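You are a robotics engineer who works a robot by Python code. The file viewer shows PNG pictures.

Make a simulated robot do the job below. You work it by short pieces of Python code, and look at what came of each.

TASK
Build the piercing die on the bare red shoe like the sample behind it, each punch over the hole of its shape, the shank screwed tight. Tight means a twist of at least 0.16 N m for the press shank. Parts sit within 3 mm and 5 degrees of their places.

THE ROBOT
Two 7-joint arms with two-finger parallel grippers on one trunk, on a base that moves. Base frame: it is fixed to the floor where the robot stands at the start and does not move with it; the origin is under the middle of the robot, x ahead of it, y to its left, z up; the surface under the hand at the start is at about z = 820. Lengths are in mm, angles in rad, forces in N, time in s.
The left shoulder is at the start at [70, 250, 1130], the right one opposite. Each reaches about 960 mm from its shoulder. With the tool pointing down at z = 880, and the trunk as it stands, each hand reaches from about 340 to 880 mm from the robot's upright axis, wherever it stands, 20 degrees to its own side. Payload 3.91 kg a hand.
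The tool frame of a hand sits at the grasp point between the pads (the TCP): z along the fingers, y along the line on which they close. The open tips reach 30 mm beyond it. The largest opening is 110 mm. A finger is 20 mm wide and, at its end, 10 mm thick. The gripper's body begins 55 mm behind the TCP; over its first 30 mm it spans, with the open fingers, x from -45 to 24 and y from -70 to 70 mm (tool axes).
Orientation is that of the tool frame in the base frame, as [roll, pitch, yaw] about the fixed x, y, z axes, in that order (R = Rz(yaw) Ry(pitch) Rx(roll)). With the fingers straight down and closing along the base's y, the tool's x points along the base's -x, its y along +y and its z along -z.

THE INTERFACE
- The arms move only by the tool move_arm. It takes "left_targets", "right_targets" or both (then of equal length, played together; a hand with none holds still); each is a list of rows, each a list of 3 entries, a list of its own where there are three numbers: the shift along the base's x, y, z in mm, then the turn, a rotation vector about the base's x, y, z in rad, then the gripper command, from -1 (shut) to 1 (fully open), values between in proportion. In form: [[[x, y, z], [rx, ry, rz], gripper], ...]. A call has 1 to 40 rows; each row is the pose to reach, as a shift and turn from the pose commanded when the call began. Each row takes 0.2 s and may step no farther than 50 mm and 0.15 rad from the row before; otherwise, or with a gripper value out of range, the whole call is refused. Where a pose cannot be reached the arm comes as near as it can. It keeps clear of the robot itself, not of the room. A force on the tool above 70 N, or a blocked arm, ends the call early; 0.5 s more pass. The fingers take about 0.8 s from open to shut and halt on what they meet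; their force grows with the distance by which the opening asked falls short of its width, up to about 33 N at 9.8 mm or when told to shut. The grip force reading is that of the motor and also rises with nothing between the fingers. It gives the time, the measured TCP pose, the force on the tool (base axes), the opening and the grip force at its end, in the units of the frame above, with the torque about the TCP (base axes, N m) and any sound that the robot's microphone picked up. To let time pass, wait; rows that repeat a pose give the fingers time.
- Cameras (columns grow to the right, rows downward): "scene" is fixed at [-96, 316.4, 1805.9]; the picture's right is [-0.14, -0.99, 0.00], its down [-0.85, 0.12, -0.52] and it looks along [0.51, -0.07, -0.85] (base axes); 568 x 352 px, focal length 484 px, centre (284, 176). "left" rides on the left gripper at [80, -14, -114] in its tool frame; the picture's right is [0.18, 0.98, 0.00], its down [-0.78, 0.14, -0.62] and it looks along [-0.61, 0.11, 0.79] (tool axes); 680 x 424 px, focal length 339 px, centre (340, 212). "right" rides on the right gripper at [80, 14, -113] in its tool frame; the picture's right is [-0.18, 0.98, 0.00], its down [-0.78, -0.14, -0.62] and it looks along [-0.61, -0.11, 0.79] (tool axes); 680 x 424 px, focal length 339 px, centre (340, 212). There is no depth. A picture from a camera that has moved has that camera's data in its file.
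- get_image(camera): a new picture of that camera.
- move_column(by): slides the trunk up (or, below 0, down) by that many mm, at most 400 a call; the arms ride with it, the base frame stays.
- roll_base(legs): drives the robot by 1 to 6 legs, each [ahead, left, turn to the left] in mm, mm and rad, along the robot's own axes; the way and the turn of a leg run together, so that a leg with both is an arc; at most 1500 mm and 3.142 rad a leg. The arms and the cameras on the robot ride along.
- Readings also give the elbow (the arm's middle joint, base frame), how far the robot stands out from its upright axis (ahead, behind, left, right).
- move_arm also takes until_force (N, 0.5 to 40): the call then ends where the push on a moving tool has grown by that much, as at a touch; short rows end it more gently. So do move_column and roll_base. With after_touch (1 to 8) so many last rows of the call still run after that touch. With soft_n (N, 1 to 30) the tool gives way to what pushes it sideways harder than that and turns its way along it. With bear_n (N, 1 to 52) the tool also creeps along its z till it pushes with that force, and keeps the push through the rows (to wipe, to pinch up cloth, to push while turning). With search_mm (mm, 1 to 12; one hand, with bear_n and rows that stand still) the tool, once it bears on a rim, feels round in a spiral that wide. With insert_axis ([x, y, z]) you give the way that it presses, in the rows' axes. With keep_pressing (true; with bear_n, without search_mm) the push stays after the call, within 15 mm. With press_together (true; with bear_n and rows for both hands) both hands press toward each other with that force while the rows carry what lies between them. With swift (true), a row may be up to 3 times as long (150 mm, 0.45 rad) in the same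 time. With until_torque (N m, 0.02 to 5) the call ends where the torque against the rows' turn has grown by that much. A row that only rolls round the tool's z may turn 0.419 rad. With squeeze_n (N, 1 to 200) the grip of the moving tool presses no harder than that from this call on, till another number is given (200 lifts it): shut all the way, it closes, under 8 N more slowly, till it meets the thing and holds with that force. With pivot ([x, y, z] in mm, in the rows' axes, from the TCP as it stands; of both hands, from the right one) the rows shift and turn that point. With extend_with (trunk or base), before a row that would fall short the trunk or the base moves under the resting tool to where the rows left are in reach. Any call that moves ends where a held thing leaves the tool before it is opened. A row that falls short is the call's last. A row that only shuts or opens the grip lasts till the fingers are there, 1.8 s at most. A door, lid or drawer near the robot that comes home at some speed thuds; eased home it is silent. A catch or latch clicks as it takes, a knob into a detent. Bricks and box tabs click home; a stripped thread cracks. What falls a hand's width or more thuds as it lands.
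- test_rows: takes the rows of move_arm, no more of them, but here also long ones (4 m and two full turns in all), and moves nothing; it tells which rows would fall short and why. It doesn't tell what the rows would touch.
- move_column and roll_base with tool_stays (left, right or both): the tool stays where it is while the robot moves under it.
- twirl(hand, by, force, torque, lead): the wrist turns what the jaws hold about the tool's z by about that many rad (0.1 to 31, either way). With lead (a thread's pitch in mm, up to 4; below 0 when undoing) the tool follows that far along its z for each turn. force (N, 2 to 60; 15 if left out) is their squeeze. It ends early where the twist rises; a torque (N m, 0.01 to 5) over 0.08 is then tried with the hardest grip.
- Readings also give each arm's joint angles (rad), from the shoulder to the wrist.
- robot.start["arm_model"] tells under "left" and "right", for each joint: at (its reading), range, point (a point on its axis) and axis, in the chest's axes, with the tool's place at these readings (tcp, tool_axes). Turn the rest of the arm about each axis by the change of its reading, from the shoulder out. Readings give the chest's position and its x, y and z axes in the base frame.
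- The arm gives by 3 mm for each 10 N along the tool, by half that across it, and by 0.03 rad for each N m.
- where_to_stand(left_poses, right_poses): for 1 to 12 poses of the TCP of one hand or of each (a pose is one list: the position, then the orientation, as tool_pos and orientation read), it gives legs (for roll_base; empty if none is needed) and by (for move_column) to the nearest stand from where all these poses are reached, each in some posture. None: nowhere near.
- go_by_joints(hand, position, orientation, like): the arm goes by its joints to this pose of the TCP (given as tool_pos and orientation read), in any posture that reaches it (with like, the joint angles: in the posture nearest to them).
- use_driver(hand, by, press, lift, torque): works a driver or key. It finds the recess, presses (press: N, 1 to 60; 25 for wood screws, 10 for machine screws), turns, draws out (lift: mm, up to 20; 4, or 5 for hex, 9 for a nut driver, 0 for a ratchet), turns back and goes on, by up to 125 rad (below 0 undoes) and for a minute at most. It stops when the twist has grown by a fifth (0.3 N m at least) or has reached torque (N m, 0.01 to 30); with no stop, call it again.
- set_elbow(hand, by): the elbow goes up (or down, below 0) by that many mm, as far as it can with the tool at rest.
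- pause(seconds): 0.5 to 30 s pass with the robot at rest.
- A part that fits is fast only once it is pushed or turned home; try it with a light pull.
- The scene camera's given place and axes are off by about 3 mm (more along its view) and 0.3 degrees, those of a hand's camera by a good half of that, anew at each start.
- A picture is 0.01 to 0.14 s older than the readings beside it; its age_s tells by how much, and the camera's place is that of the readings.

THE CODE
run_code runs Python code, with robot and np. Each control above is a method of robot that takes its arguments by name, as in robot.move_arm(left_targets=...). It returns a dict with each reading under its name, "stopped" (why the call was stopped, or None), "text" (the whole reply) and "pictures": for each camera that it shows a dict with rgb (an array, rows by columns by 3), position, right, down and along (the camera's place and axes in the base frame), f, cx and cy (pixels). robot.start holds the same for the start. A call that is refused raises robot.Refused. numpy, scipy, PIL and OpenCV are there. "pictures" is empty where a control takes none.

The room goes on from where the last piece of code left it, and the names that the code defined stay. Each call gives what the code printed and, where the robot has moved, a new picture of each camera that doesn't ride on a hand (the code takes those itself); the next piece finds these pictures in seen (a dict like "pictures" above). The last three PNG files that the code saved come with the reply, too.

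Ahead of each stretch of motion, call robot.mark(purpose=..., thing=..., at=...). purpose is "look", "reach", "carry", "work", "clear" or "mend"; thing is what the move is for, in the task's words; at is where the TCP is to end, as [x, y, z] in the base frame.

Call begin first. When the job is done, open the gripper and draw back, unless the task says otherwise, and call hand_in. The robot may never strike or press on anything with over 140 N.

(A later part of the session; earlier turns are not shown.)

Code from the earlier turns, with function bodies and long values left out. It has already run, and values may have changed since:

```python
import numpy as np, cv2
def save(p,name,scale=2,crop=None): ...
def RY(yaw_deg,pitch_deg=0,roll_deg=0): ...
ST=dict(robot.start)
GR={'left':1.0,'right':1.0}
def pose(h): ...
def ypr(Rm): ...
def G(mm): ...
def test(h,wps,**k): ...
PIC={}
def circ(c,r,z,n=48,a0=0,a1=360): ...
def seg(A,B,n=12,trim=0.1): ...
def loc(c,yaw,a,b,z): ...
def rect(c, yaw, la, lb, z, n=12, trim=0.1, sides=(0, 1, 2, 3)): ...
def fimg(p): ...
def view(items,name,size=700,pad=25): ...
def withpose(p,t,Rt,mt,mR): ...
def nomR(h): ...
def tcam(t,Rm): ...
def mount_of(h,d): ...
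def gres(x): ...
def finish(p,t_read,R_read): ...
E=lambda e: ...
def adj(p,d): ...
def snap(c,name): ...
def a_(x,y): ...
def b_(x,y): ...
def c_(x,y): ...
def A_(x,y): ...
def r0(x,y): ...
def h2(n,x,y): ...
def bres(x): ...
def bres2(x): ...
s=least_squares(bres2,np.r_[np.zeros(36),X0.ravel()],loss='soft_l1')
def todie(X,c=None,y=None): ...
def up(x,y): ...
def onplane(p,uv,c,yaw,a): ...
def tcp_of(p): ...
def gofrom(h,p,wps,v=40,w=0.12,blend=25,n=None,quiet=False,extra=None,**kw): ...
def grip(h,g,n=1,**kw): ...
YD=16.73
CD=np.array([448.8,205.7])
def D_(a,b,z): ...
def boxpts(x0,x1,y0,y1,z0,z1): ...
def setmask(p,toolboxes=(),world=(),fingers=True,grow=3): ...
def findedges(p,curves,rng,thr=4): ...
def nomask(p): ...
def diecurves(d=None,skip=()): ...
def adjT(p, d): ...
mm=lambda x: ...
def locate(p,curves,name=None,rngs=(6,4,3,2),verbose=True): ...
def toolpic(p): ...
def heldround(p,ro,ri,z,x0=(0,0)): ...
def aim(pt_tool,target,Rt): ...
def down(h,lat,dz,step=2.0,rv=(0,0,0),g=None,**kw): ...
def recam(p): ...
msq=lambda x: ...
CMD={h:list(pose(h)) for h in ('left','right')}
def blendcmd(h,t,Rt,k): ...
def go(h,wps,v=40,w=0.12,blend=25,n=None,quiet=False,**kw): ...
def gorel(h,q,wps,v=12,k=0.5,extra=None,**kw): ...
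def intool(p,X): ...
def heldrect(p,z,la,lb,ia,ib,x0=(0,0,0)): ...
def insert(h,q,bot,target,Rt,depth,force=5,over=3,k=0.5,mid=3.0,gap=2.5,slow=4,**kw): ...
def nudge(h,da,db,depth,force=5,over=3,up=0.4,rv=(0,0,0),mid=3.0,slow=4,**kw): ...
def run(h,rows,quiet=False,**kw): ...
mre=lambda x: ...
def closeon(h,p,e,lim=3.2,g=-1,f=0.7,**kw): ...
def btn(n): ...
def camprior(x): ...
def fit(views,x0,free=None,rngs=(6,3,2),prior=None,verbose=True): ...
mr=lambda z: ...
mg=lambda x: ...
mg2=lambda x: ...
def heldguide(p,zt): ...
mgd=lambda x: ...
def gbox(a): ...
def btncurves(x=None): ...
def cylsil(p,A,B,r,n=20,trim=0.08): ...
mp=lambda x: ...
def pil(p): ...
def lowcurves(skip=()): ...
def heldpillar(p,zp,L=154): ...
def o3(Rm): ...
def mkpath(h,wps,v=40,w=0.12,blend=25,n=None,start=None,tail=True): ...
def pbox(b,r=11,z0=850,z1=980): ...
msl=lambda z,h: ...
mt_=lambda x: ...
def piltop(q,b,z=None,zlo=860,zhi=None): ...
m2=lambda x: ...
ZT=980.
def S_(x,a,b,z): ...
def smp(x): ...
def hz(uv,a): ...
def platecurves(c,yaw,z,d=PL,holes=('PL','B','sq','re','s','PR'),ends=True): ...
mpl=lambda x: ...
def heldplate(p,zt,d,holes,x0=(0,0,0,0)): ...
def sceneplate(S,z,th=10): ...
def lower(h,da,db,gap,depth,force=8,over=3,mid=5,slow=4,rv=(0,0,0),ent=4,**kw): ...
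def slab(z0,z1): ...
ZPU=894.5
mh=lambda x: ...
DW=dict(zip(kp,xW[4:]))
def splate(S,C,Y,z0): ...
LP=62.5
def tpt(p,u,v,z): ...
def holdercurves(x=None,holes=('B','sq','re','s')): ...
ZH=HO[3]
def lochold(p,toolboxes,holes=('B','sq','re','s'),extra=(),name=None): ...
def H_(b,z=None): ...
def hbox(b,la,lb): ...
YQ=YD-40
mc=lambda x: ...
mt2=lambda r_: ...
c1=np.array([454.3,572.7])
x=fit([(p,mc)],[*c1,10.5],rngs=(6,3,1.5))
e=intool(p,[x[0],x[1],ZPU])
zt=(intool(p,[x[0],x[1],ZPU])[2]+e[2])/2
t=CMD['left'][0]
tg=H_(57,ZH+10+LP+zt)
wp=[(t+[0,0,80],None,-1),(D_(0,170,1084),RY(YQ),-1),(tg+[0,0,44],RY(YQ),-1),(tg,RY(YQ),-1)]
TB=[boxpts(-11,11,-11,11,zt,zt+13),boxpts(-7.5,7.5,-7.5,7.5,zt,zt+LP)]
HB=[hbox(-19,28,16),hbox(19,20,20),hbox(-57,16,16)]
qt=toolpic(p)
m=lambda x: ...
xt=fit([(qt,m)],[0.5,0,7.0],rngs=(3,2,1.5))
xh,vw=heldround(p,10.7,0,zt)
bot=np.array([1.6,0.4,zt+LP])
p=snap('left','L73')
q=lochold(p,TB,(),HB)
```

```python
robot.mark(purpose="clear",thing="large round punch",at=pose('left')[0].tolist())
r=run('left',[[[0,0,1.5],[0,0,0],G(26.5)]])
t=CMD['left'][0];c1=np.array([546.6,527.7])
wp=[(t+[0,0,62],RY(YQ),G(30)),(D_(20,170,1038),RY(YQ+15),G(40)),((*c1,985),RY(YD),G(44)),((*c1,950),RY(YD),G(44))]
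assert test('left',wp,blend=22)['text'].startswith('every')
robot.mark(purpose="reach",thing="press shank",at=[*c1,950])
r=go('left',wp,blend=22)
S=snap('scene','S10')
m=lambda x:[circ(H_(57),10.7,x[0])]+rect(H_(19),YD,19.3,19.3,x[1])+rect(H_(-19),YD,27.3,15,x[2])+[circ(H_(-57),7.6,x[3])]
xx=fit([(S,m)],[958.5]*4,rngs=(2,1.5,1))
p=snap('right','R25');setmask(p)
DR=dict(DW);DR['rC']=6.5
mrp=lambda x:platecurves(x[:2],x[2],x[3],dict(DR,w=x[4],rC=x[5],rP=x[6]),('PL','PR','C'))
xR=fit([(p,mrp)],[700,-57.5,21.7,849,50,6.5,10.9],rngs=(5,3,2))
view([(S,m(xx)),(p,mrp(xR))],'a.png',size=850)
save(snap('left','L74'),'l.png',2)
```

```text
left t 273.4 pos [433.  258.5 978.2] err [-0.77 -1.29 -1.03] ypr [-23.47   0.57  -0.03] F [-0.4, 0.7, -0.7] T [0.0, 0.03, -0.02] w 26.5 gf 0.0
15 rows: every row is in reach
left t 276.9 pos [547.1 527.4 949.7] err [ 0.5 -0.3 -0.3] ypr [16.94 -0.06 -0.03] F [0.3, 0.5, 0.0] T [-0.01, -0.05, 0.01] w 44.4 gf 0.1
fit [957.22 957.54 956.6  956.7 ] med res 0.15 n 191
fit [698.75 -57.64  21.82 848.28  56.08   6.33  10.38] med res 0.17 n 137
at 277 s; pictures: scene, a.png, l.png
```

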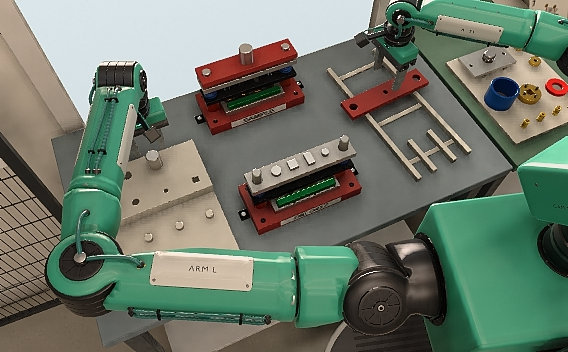

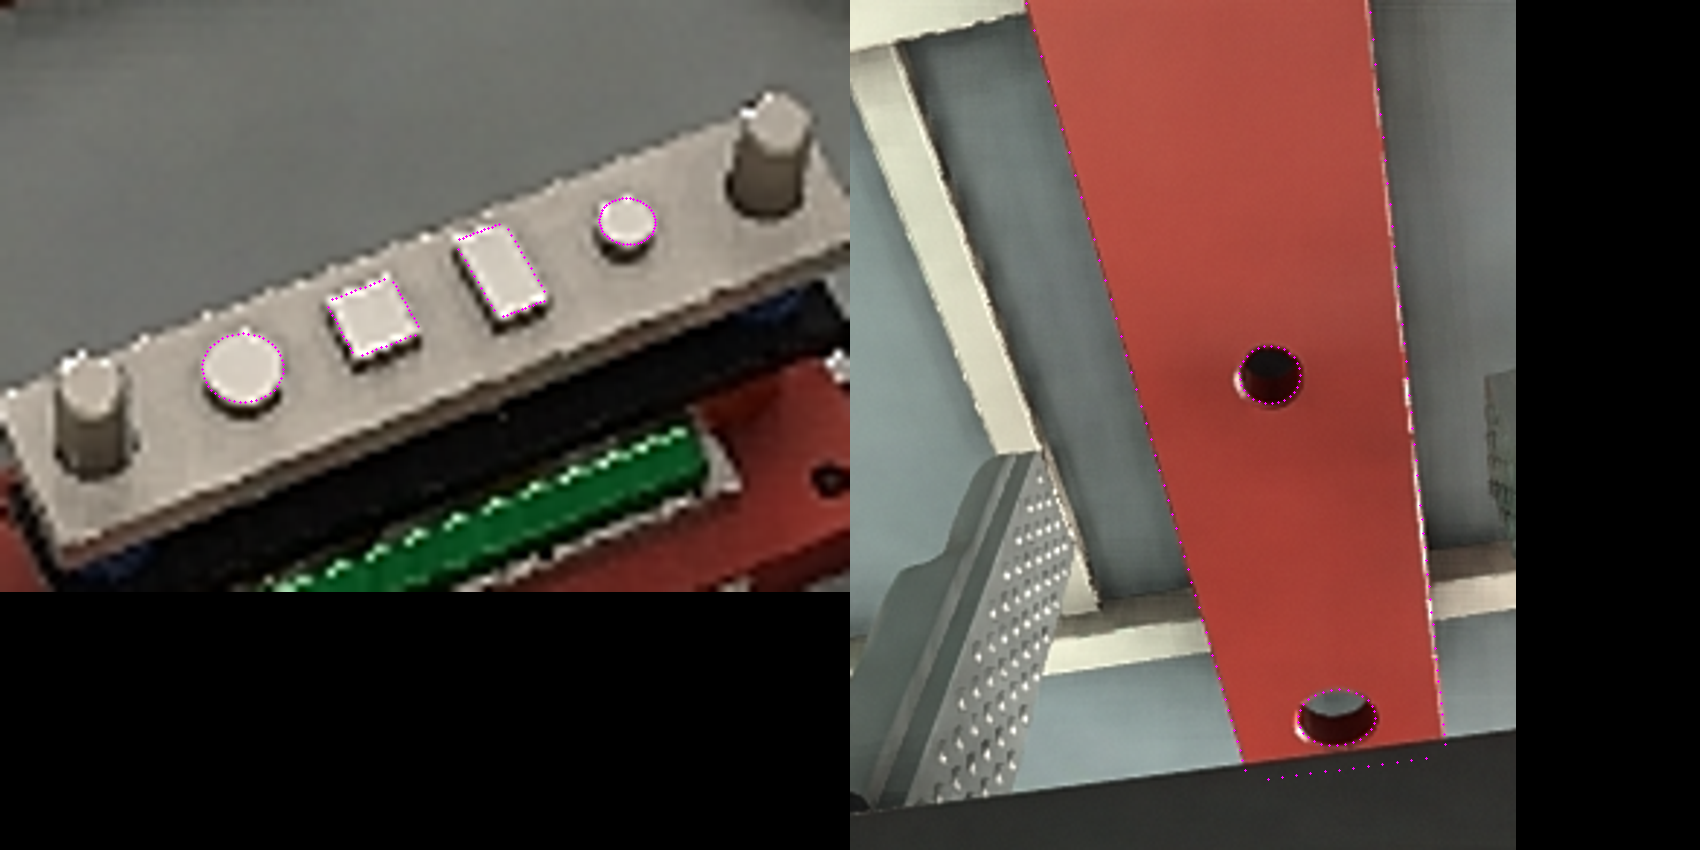

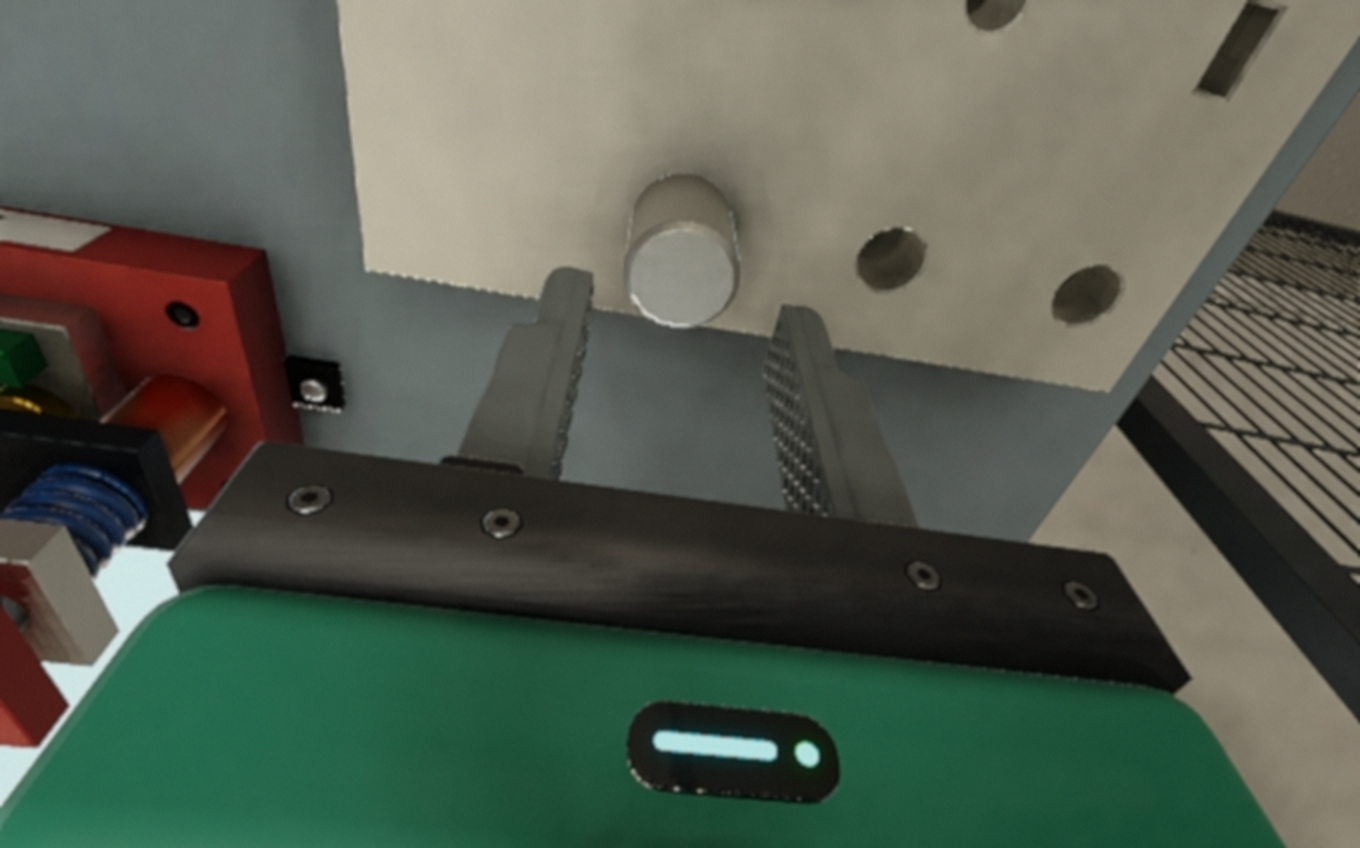

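```python
import inspect
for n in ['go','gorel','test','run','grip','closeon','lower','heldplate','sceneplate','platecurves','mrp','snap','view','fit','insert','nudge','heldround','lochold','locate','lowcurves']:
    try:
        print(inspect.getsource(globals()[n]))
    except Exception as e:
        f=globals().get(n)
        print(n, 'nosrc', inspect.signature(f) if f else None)
print(DR, xR)
print(CMD, GR)
p=snap('right','R80'); save(p,'R80',1.5)
s=snap('scene','S80'); save(s,'S80',2)
l=snap('left','L80'); save(l,'L80',1.5)
```

```text
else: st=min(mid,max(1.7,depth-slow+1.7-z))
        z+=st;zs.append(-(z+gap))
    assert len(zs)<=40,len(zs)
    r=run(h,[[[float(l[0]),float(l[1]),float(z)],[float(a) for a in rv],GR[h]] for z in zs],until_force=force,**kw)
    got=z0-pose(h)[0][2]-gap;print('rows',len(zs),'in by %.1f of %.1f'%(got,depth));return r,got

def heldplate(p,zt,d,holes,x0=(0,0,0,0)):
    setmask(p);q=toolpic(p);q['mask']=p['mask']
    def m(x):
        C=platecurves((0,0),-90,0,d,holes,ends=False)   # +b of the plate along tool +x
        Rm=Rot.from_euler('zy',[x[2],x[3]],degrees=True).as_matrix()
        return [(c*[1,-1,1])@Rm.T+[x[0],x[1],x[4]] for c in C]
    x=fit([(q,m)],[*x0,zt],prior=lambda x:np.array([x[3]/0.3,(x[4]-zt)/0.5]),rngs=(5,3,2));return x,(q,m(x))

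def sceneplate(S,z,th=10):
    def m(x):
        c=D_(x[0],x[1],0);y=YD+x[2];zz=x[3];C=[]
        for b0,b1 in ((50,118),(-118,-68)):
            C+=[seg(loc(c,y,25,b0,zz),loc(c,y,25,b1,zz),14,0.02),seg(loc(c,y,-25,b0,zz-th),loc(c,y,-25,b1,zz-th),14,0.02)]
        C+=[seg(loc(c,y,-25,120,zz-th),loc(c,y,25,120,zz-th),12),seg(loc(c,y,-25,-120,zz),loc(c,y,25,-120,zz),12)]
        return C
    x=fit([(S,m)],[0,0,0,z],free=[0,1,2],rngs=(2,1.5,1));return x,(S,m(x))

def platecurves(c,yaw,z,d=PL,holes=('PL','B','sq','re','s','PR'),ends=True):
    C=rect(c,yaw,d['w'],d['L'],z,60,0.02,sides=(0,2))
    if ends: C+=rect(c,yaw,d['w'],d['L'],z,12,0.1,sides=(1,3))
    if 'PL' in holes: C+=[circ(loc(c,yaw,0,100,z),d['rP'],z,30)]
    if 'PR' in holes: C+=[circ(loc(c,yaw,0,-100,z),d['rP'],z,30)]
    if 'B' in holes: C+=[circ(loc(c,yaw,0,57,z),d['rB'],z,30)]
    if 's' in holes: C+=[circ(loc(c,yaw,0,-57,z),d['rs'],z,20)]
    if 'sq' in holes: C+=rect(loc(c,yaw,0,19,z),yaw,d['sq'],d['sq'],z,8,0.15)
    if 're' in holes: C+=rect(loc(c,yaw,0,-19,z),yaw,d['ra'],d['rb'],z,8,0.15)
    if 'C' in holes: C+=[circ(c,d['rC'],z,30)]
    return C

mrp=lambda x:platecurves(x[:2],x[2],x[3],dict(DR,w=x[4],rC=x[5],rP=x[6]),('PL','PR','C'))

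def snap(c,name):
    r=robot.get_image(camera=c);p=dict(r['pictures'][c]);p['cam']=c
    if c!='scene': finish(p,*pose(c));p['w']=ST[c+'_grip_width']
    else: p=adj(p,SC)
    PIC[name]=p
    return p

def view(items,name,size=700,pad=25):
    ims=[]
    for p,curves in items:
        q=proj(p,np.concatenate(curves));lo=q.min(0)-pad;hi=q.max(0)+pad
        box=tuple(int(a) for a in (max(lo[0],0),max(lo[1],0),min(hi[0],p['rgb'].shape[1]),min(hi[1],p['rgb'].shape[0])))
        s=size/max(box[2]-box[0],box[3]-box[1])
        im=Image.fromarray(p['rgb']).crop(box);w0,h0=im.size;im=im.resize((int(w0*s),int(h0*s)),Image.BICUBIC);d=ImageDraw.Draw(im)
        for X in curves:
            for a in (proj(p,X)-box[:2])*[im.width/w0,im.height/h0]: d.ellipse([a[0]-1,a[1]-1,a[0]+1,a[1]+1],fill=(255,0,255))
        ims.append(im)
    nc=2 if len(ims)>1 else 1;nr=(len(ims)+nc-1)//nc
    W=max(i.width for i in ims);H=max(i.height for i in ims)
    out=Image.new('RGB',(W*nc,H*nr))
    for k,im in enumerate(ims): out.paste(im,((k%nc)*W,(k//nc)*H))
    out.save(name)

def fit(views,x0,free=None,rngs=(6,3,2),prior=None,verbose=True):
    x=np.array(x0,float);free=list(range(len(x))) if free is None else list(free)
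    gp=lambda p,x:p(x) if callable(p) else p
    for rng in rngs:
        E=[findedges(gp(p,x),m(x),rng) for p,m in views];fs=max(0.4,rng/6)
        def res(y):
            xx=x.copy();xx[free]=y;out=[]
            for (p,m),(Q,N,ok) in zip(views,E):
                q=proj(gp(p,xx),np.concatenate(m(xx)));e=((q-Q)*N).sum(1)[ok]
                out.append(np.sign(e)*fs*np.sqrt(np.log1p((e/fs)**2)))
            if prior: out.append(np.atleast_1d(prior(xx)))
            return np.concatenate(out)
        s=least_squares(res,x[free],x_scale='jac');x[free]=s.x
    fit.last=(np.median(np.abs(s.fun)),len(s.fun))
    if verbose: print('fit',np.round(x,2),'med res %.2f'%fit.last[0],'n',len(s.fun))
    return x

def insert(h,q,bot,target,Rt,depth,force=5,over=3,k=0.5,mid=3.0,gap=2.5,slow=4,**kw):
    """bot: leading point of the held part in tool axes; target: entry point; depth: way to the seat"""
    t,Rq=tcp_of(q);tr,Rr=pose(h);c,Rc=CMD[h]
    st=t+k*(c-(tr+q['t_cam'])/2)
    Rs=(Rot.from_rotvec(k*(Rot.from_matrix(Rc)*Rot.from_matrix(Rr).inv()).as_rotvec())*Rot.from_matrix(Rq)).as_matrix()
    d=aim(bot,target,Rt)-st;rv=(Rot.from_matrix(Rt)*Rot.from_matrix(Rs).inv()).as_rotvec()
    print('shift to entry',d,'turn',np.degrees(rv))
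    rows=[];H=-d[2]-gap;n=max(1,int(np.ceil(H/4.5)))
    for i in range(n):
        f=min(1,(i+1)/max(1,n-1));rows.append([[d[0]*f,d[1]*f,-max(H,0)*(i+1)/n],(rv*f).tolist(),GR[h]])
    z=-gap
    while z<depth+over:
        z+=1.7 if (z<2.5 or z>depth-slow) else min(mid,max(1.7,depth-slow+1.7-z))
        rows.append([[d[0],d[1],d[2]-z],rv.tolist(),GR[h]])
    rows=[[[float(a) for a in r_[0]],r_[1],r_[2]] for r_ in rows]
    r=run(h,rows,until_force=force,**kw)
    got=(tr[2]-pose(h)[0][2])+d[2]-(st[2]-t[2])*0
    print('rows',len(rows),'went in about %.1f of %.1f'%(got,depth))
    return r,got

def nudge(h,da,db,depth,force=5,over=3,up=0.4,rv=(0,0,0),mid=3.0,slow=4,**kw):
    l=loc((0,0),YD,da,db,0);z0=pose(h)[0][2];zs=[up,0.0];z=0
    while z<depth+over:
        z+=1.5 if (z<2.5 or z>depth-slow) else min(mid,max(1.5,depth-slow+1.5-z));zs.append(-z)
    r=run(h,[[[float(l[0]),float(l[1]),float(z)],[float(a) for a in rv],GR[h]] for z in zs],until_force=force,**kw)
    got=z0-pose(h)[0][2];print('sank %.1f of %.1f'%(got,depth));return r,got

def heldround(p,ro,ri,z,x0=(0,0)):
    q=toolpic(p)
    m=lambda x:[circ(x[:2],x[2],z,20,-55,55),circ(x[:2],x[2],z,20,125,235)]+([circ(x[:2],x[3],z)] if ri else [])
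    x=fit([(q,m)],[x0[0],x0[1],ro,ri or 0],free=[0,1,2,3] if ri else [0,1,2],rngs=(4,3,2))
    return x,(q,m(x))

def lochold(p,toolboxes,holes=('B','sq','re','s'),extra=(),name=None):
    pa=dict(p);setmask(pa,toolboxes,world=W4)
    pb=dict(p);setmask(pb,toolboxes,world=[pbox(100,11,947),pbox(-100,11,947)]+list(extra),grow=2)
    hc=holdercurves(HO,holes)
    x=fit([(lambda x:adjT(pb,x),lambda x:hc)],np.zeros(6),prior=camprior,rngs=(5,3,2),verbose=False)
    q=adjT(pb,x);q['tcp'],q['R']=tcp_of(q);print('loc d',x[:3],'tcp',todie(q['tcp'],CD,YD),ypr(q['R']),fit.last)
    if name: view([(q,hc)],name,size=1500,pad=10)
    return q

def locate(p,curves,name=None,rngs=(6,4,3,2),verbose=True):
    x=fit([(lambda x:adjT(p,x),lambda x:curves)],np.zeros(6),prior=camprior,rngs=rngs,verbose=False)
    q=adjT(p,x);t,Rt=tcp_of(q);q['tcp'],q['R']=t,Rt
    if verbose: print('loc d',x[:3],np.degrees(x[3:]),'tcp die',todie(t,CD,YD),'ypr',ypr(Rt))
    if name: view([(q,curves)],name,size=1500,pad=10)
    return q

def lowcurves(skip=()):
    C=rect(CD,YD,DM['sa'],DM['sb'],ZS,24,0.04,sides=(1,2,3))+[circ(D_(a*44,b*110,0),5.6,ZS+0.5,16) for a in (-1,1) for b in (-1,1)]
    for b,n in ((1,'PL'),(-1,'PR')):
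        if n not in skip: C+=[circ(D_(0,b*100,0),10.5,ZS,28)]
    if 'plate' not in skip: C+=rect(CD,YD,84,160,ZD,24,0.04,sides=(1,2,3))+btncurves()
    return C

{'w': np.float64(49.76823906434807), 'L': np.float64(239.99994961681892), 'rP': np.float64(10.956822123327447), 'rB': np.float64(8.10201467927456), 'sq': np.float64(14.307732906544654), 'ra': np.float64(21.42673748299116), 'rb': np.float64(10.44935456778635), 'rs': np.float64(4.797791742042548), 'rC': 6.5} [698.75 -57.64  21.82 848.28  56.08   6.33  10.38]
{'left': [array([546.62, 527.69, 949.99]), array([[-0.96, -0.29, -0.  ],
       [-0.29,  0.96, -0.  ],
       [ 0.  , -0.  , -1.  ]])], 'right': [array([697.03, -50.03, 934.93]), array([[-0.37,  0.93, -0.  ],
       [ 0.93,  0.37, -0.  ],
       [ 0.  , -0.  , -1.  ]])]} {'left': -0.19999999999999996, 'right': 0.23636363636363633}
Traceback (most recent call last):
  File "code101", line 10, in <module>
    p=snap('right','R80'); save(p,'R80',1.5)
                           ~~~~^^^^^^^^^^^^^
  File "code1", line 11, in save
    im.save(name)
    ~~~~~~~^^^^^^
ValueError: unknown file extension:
at 277 s; pictures: none, as the robot has not moved
```

```python
p=snap('right','R80'); save(p,'R80.png',1.5)
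s=snap('scene','S80'); save(s,'S80.png',2)
l=snap('left','L80'); save(l,'L80.png',1.5)
```

```text
at 277 s; pictures: R80.png, S80.png, L80.png
```

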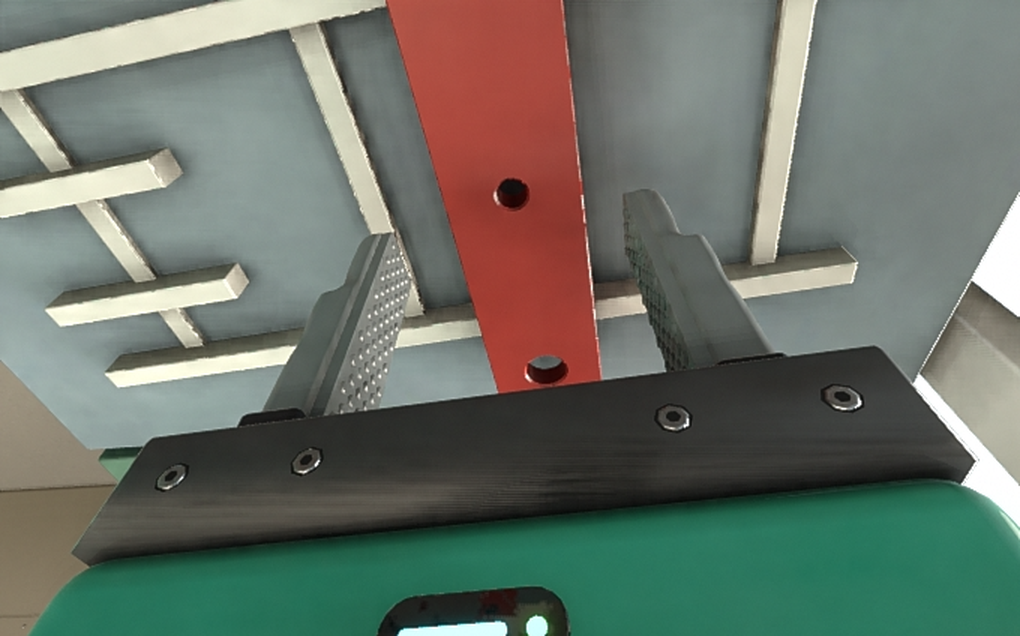

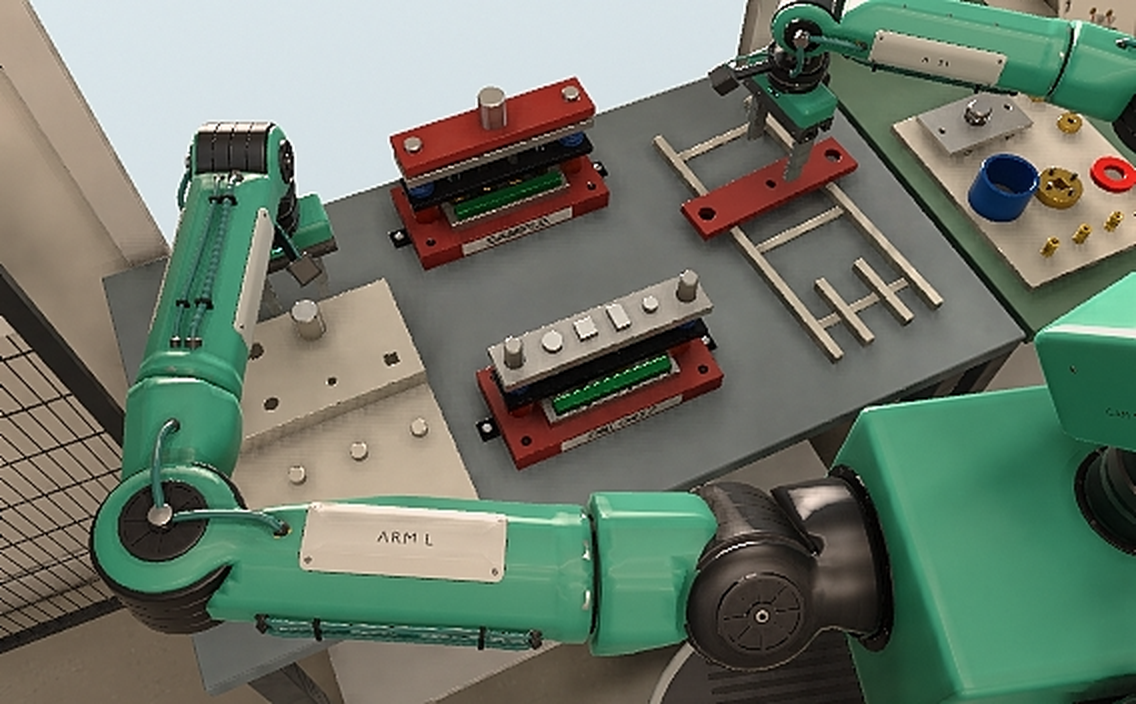

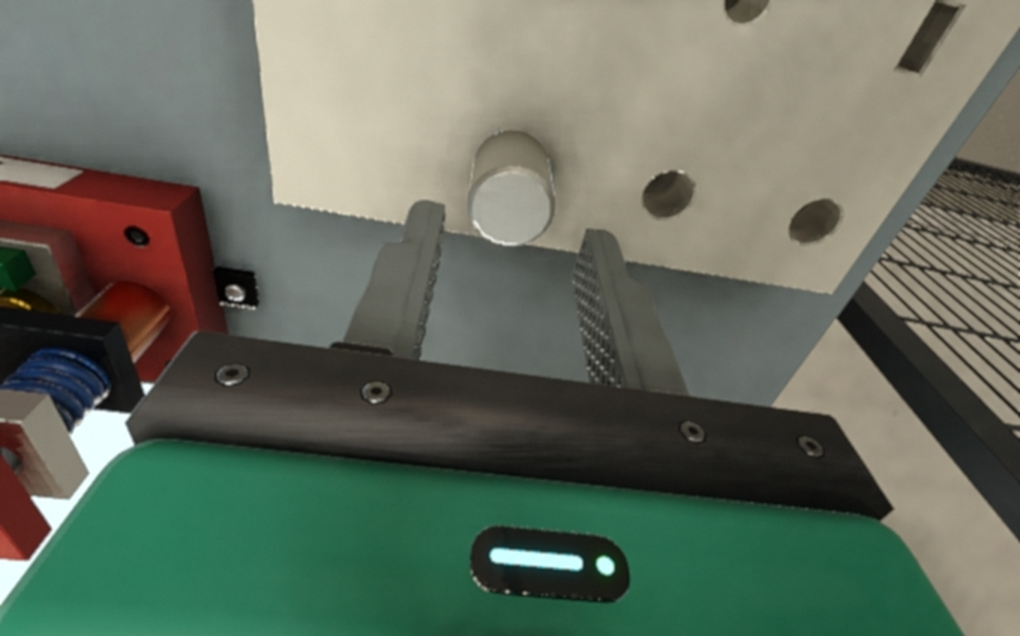

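```python
DR['w']=56.0; DR['rC']=6.33; DR['rP']=10.6
p=PIC['R80']; setmask(p)
x=fit([(p,mrp)],xR,free=[0,1,2,4,5,6],rngs=(5,3,2))
view([(p,mrp(x))],'v.png',size=1000)
print(p['t_cam'] if 't_cam' in p else None, pose('right')[0], tcp_of(p)[0], ypr(tcp_of(p)[1]))
print(intool(p,np.array([x[0],x[1],x[3]])))
xR2=x.copy()
tg=np.array([x[0],x[1],x[3]+18.5]); Rg=RY(x[2]-90)
print(test('right',[(tg+[0,0,40],Rg,G(72)),(tg,Rg,G(72))]))
```

```text
fit [698.75 -57.64  21.82 848.28  56.06   6.33  10.4 ] med res 0.17 n 137
[696.57 -49.98 931.97] [696.5 -49.1 932.6] [696.54 -49.54 932.28] [-68.44  -0.03  -0.15]
[-8.39 -0.7  84.  ]
6 rows: every row is in reach
{'stopped': None, 'text': 'every row is in reach', 'every row is in reach': '', 'pictures': {}}
at 277 s; pictures: scene, v.png
```

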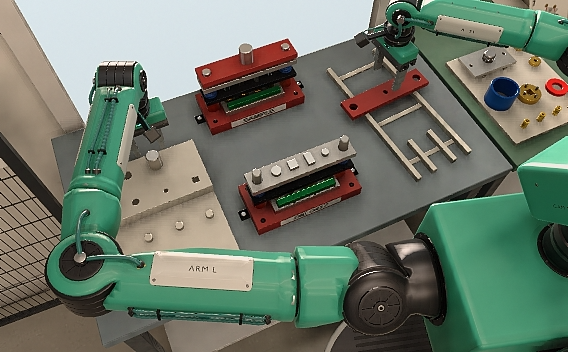

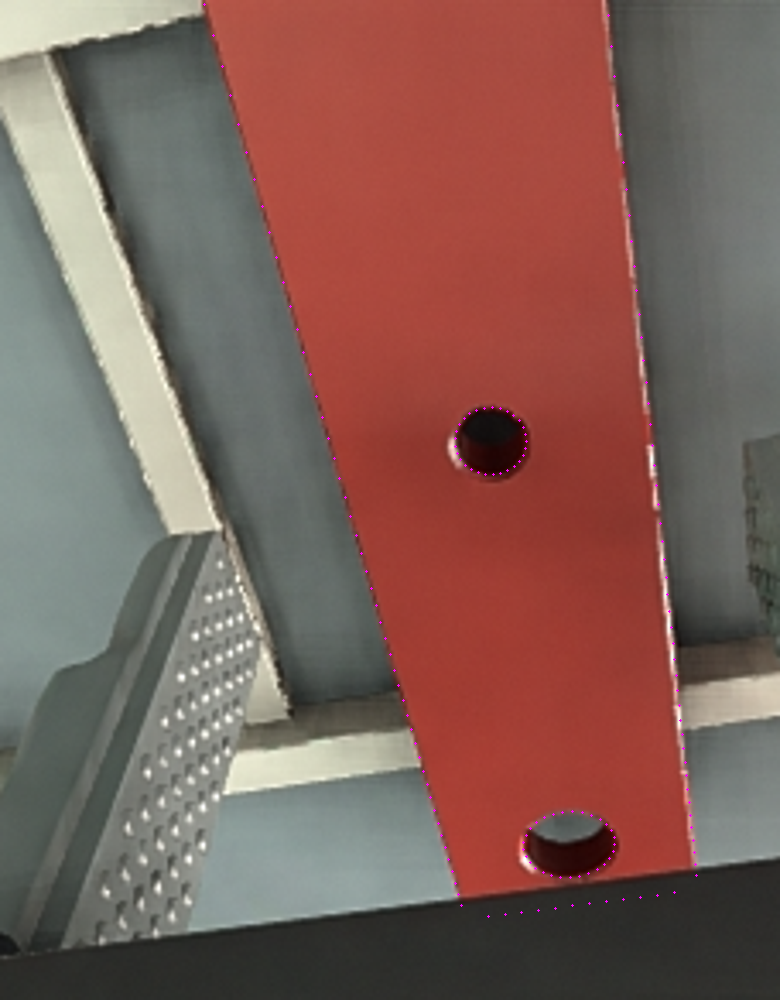

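```python
robot.mark(purpose='reach',thing='red top plate',at=[float(a) for a in tg])
r=gorel('right',p,[(tg+[0,0,35],Rg,G(72)),(tg,Rg,G(72))],v=14,until_force=8)
p=snap('right','R81'); setmask(p)
x=fit([(p,mrp)],xR2,free=[0,1,2],rngs=(6,4,2))
view([(p,mrp(x))],'v.png',size=1000)
e=intool(p,np.array([x[0],x[1],x[3]]));print('in tool',e,ypr(p['R']),x[2]-90)
```

```text
right t 280.0 pos [699.4 -56.4 866.5] err [ 0.41  1.49 -1.6 ] ypr [-68.45   0.11  -0.09] F [-0.3, 0.0, 0.6] T [-0.02, 0.0, -0.02] w 71.9 gf 0.1
fit [699.87 -57.    21.76 848.28  56.06   6.33  10.4 ] med res 0.32 n 84
in tool [-1.19 -0.25 19.01] [-68.42   0.01  -0.05] -68.2391838604014
at 280 s; pictures: scene, v.png
```

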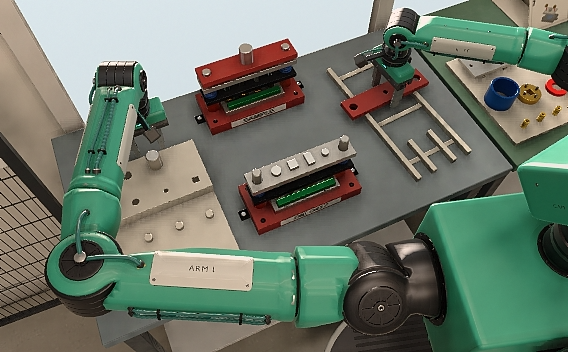

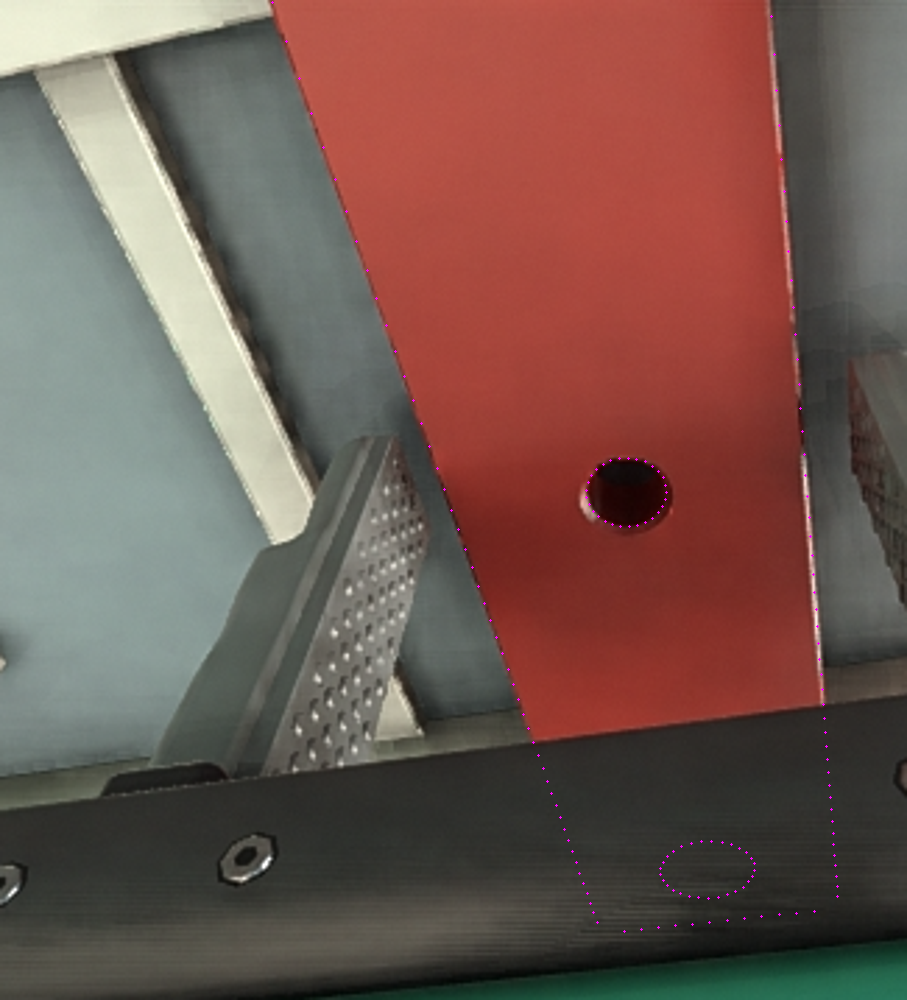

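```python
r=closeon('right',p,e,squeeze_n=200)
p=snap('right','R82'); 
xh,vw=heldplate(p,19.0,DR,('C',),x0=(e[0],0,0,0))
view([vw],'v.png',size=1000)
save(p,'R82c.png',8,crop=(300,140,420,230))
```

```text
right t 281.0 pos [699.2 -56.4 866.7] err [ 0.35  1.51 -1.35] ypr [-68.45   0.11  -0.21] F [-2.3, -0.9, -0.2] T [0.05, -0.04, 0.0] w 55.9 gf 33.0
fit [-0.79  0.12 -0.23  0.1  18.51] med res 0.21 n 70
at 281 s; pictures: scene, v.png, R82c.png
```

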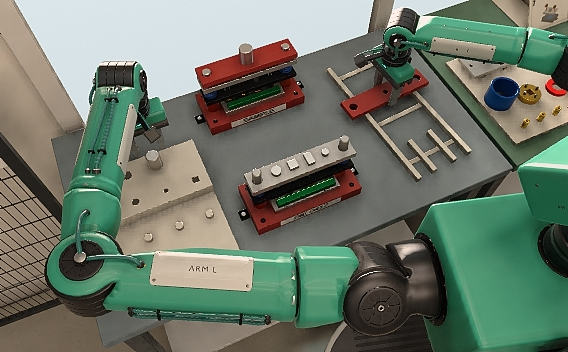

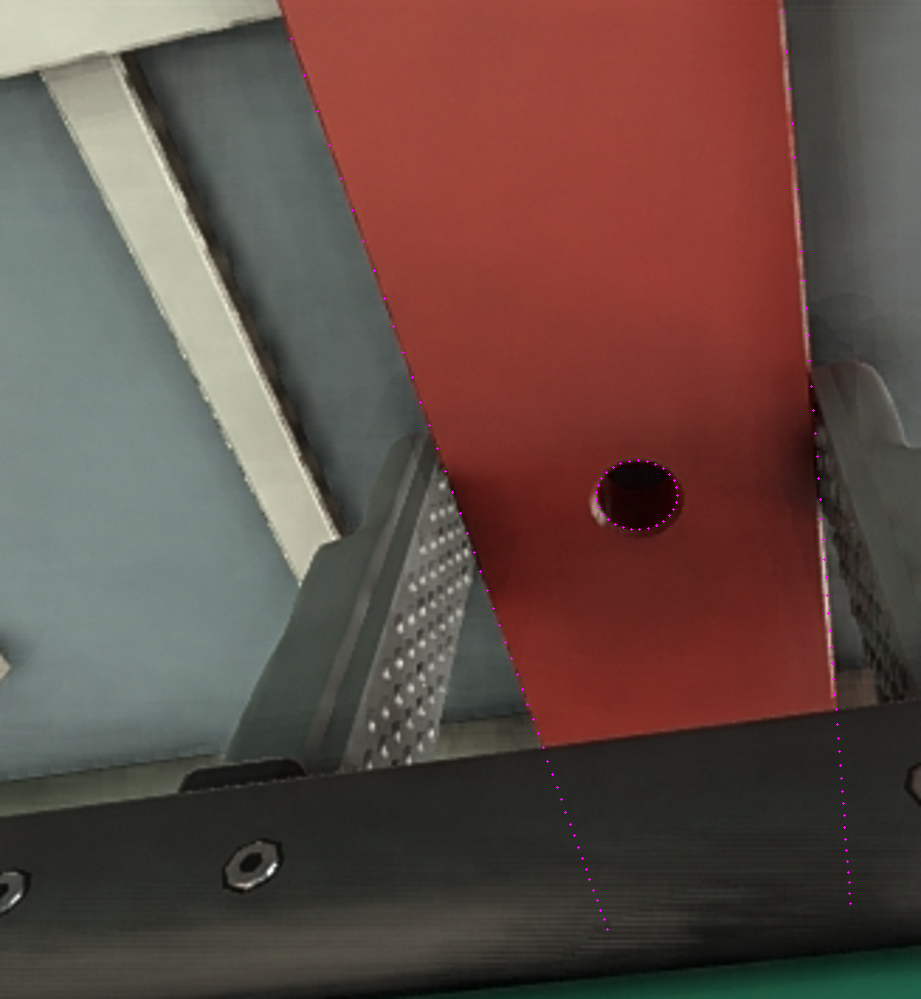

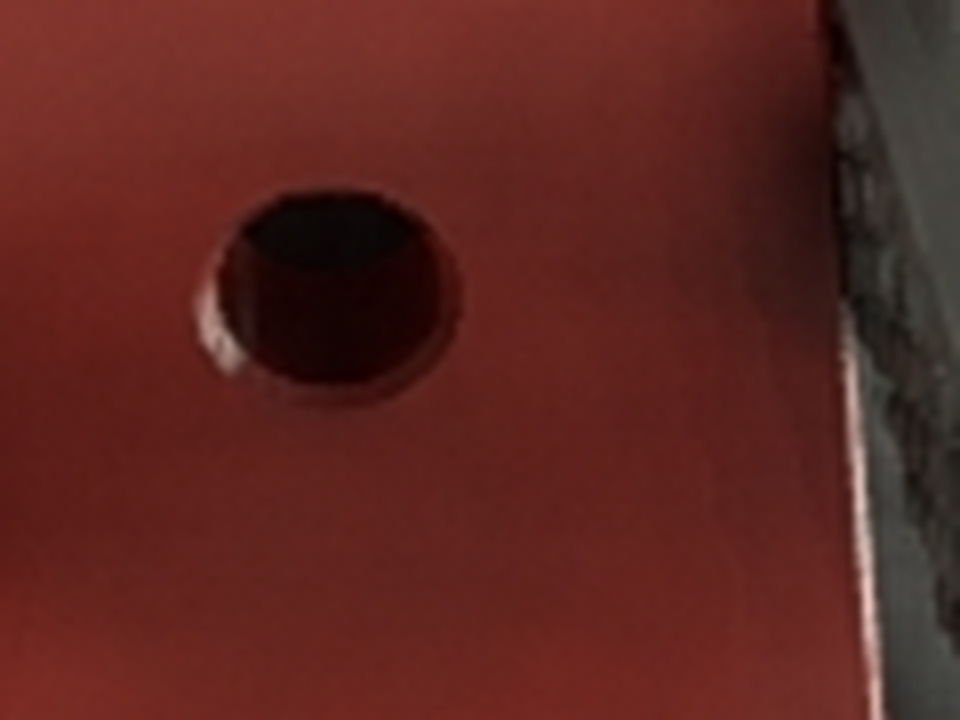

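```python
botR=np.array([-1.4,0.1,18.5+12])
Rt=RY(YD-90-0.2)
hv=aim(botR,D_(0,0,ZT+12),Rt);print(hv)
c0=CMD['right'][0]
wps=[(c0+[0,0,65],None,None),(np.array([625,5,1032.]),RY(YD-90+2),None),(np.r_[hv[:2]+[25,-25],1034],Rt,None),(hv,Rt,None)]
if test('right',wps,v=32)['text'].startswith('every'):
    robot.mark(purpose='carry',thing='red top plate',at=[float(a) for a in hv])
    r=go('right',wps,v=32)
    p=snap('right','R83'); S=snap('scene','S83')
    save(p,'R83.png',1.5); save(S,'S83.png',5,crop=(215,90,395,250))
```

```text
[ 448.31  207.01 1022.5 ]
18 rows: every row is in reach
right t 285.2 pos [ 448.   208.4 1021. ] err [-0.31  1.39 -1.5 ] ypr [-73.43   0.11  -0.21] F [0.0, 0.1, -13.2] T [0.0, 0.02, -0.03] w 55.9 gf 33.4
at 285 s; pictures: scene, R83.png, S83.png
```

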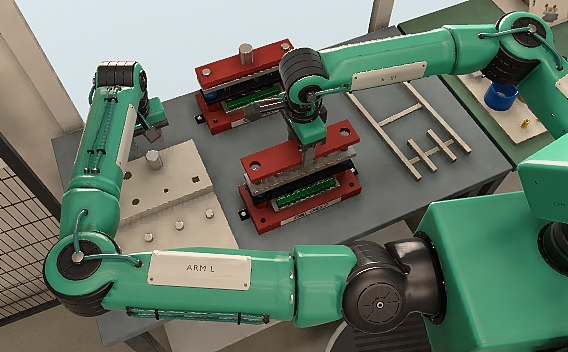

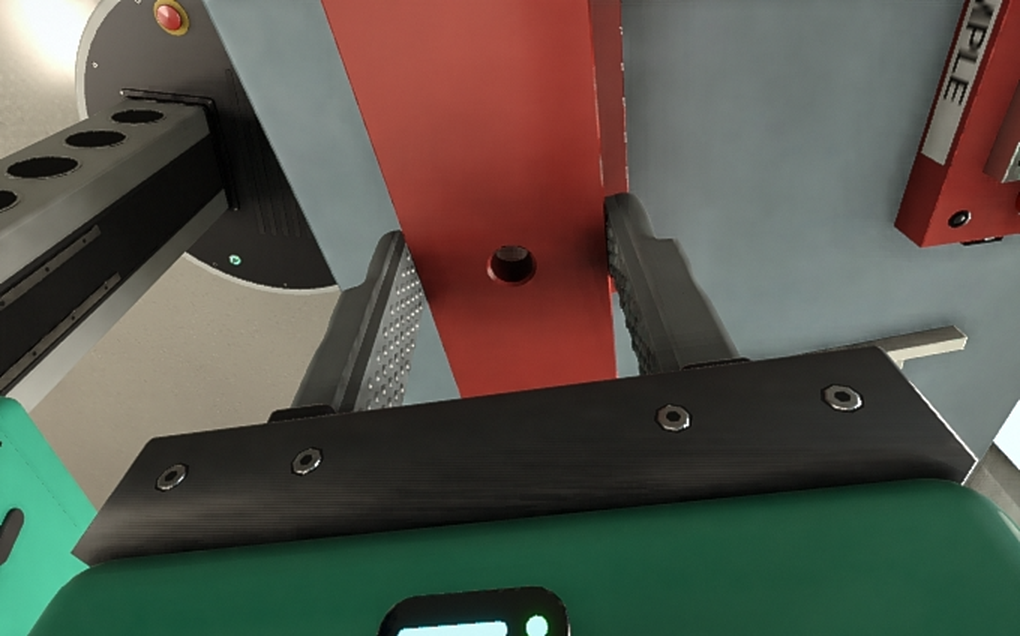

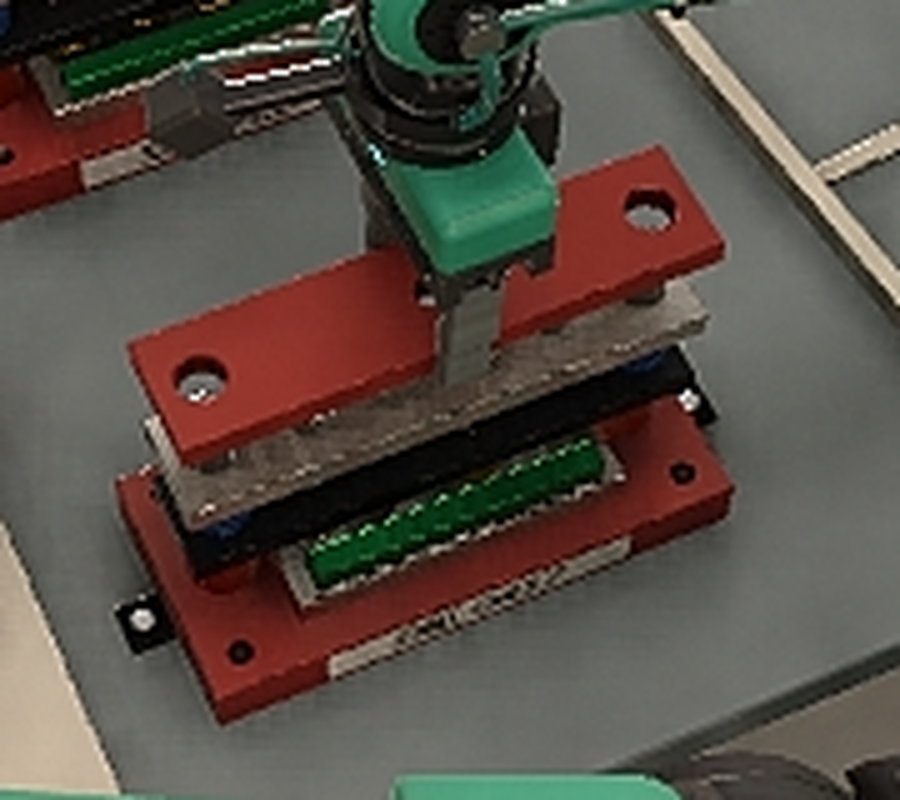

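```python
xh2,vw=heldplate(p,18.5,DR,('C',),x0=xh[:4])
def scenetop(S,z,th0=13,free=(0,1,2,4),w=28):
    def m(x):
        c=D_(x[0],x[1],0);y=YD+x[2];zz=x[3];th=x[4];C=[]
        for b0,b1 in ((30,118),(-118,-75)):
            C+=[seg(loc(c,y,w,b0,zz),loc(c,y,w,b1,zz),14,0.02)]
        for b0,b1 in ((30,118),(-118,-30)):
            C+=[seg(loc(c,y,-w,b0,zz-th),loc(c,y,-w,b1,zz-th),14,0.02),seg(loc(c,y,-w,b0,zz),loc(c,y,-w,b1,zz),14,0.02)]
        C+=[seg(loc(c,y,-w,120,zz-th),loc(c,y,w,120,zz-th),12),seg(loc(c,y,-w,-120,zz),loc(c,y,w,-120,zz),12)]
        C+=[circ(loc(c,y,0,b,zz),11,zz,24) for b in (100,-100)]
        return C
    x=fit([(S,m)],[0,0,0,z,th0],free=list(free),rngs=(2,1.5,1));return x,(S,m(x))
t,Rr=pose('right'); tq,Rq=tcp_of(p)
for nm,(tt,RR) in dict(read=(t,Rr),pic=(tq,Rq),cmd=CMD['right']).items():
    c=tt+RR@[xh2[0]-0.6,xh2[1],xh2[4]];print(nm,todie(c,CD,YD),ypr(RR))
zt=tq[2]-xh2[4]
xs,vs=scenetop(S,zt-0.6)
xs2,vs2=scenetop(S,zt-0.6,free=(0,1,2,3,4))
view([vs,vw],'v.png',size=900)
```

```text
fit [-0.66  0.06 -0.16  0.12 18.43] med res 0.16 n 71
read [   0.      1.52 1002.57] [-73.43   0.11  -0.21]
pic [   0.66    1.56 1002.56] [-73.43   0.08  -0.15]
cmd [  -0.04    0.17 1004.02] [-73.46   0.02  -0.03]
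fit [   0.99    1.52   -0.09 1001.96   12.24] med res 0.15 n 154
fit [  2.58   0.65  -0.08 999.36  12.58] med res 0.14 n 154
at 285 s; pictures: v.png
```

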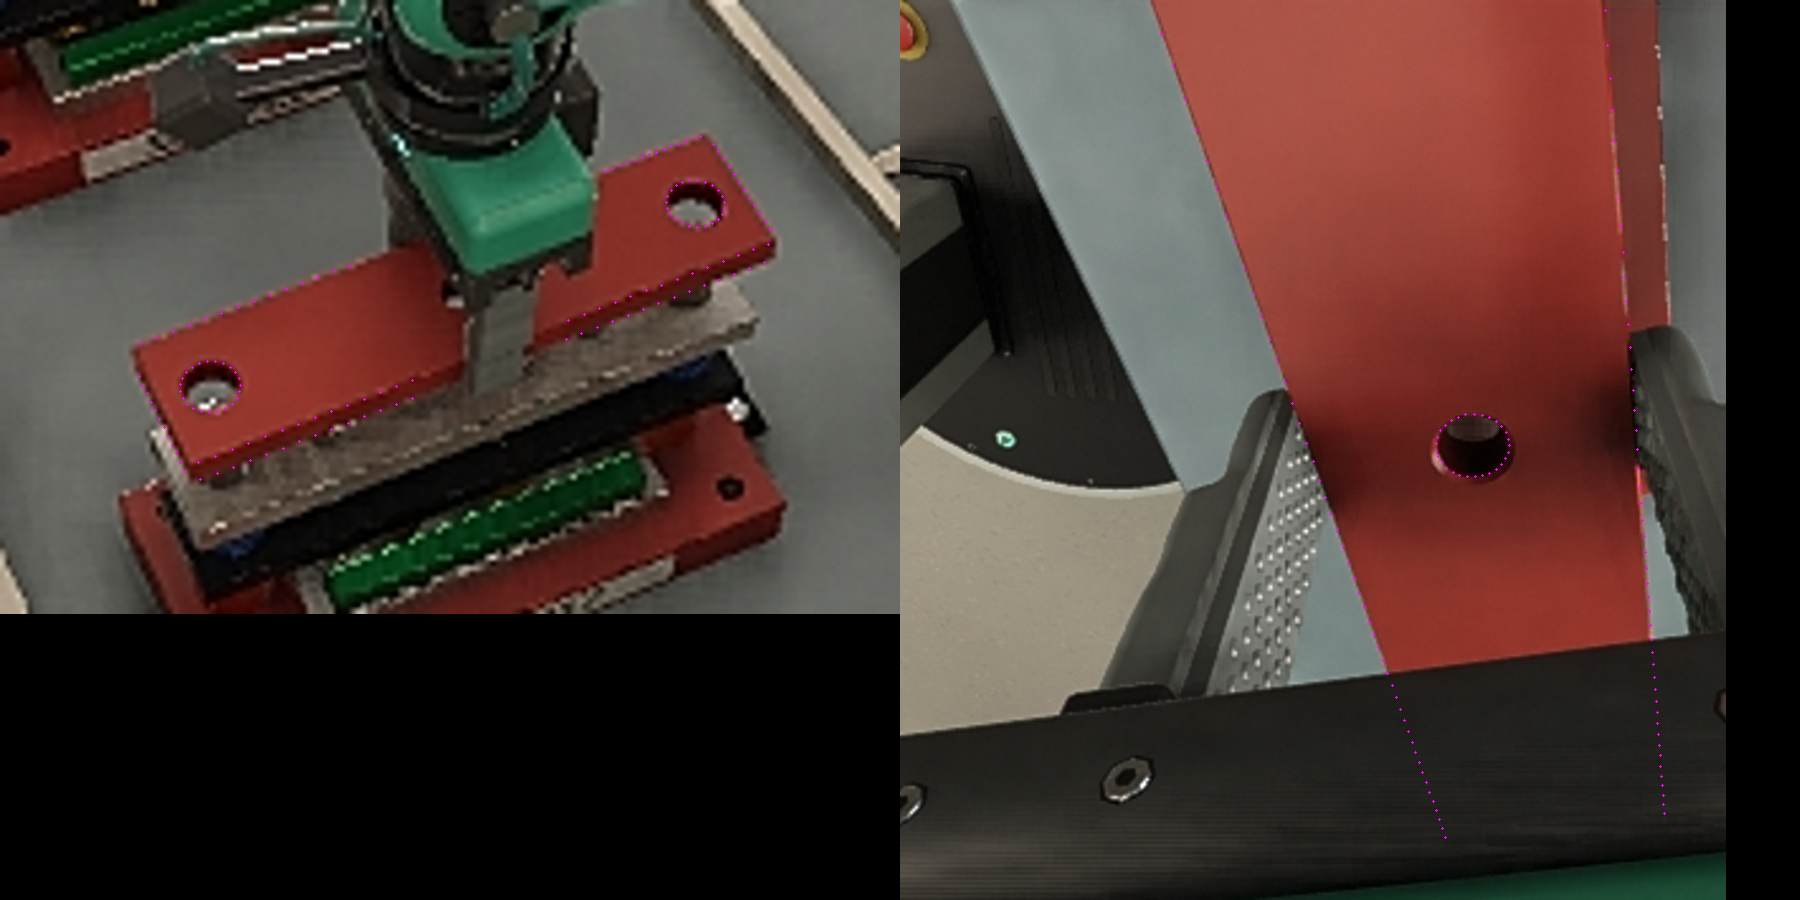

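```python
robot.mark(purpose='carry',thing='red top plate',at=[float(a) for a in (448.3,207,989)])
r,got=lower('right',-0.4,-1.2,9.5,23,force=9)
p=snap('right','R84'); S=snap('scene','S84')
xh3,vw=heldplate(p,18.5,DR,('C',),x0=xh2[:4])
save(S,'S84.png',5,crop=(185,25,395,250))
```

```text
right t 288.6 pos [447.7 207.4 989.1] err [-0.56  1.61  2.25] ypr [-73.43   0.11  -0.21] F [0.6, -0.8, -11.1] T [0.03, 0.0, -0.01] w 55.9 gf 32.8
   > stopped in row 13 (right hand): the force on the tool changed by as much as was asked; the commanded pose now lies on the row's line, as far along as the tool got
rows 13 in by 22.4 of 23.0
fit [-0.72  0.03 -0.17  0.11 18.51] med res 0.17 n 71
at 289 s; pictures: scene, S84.png
```

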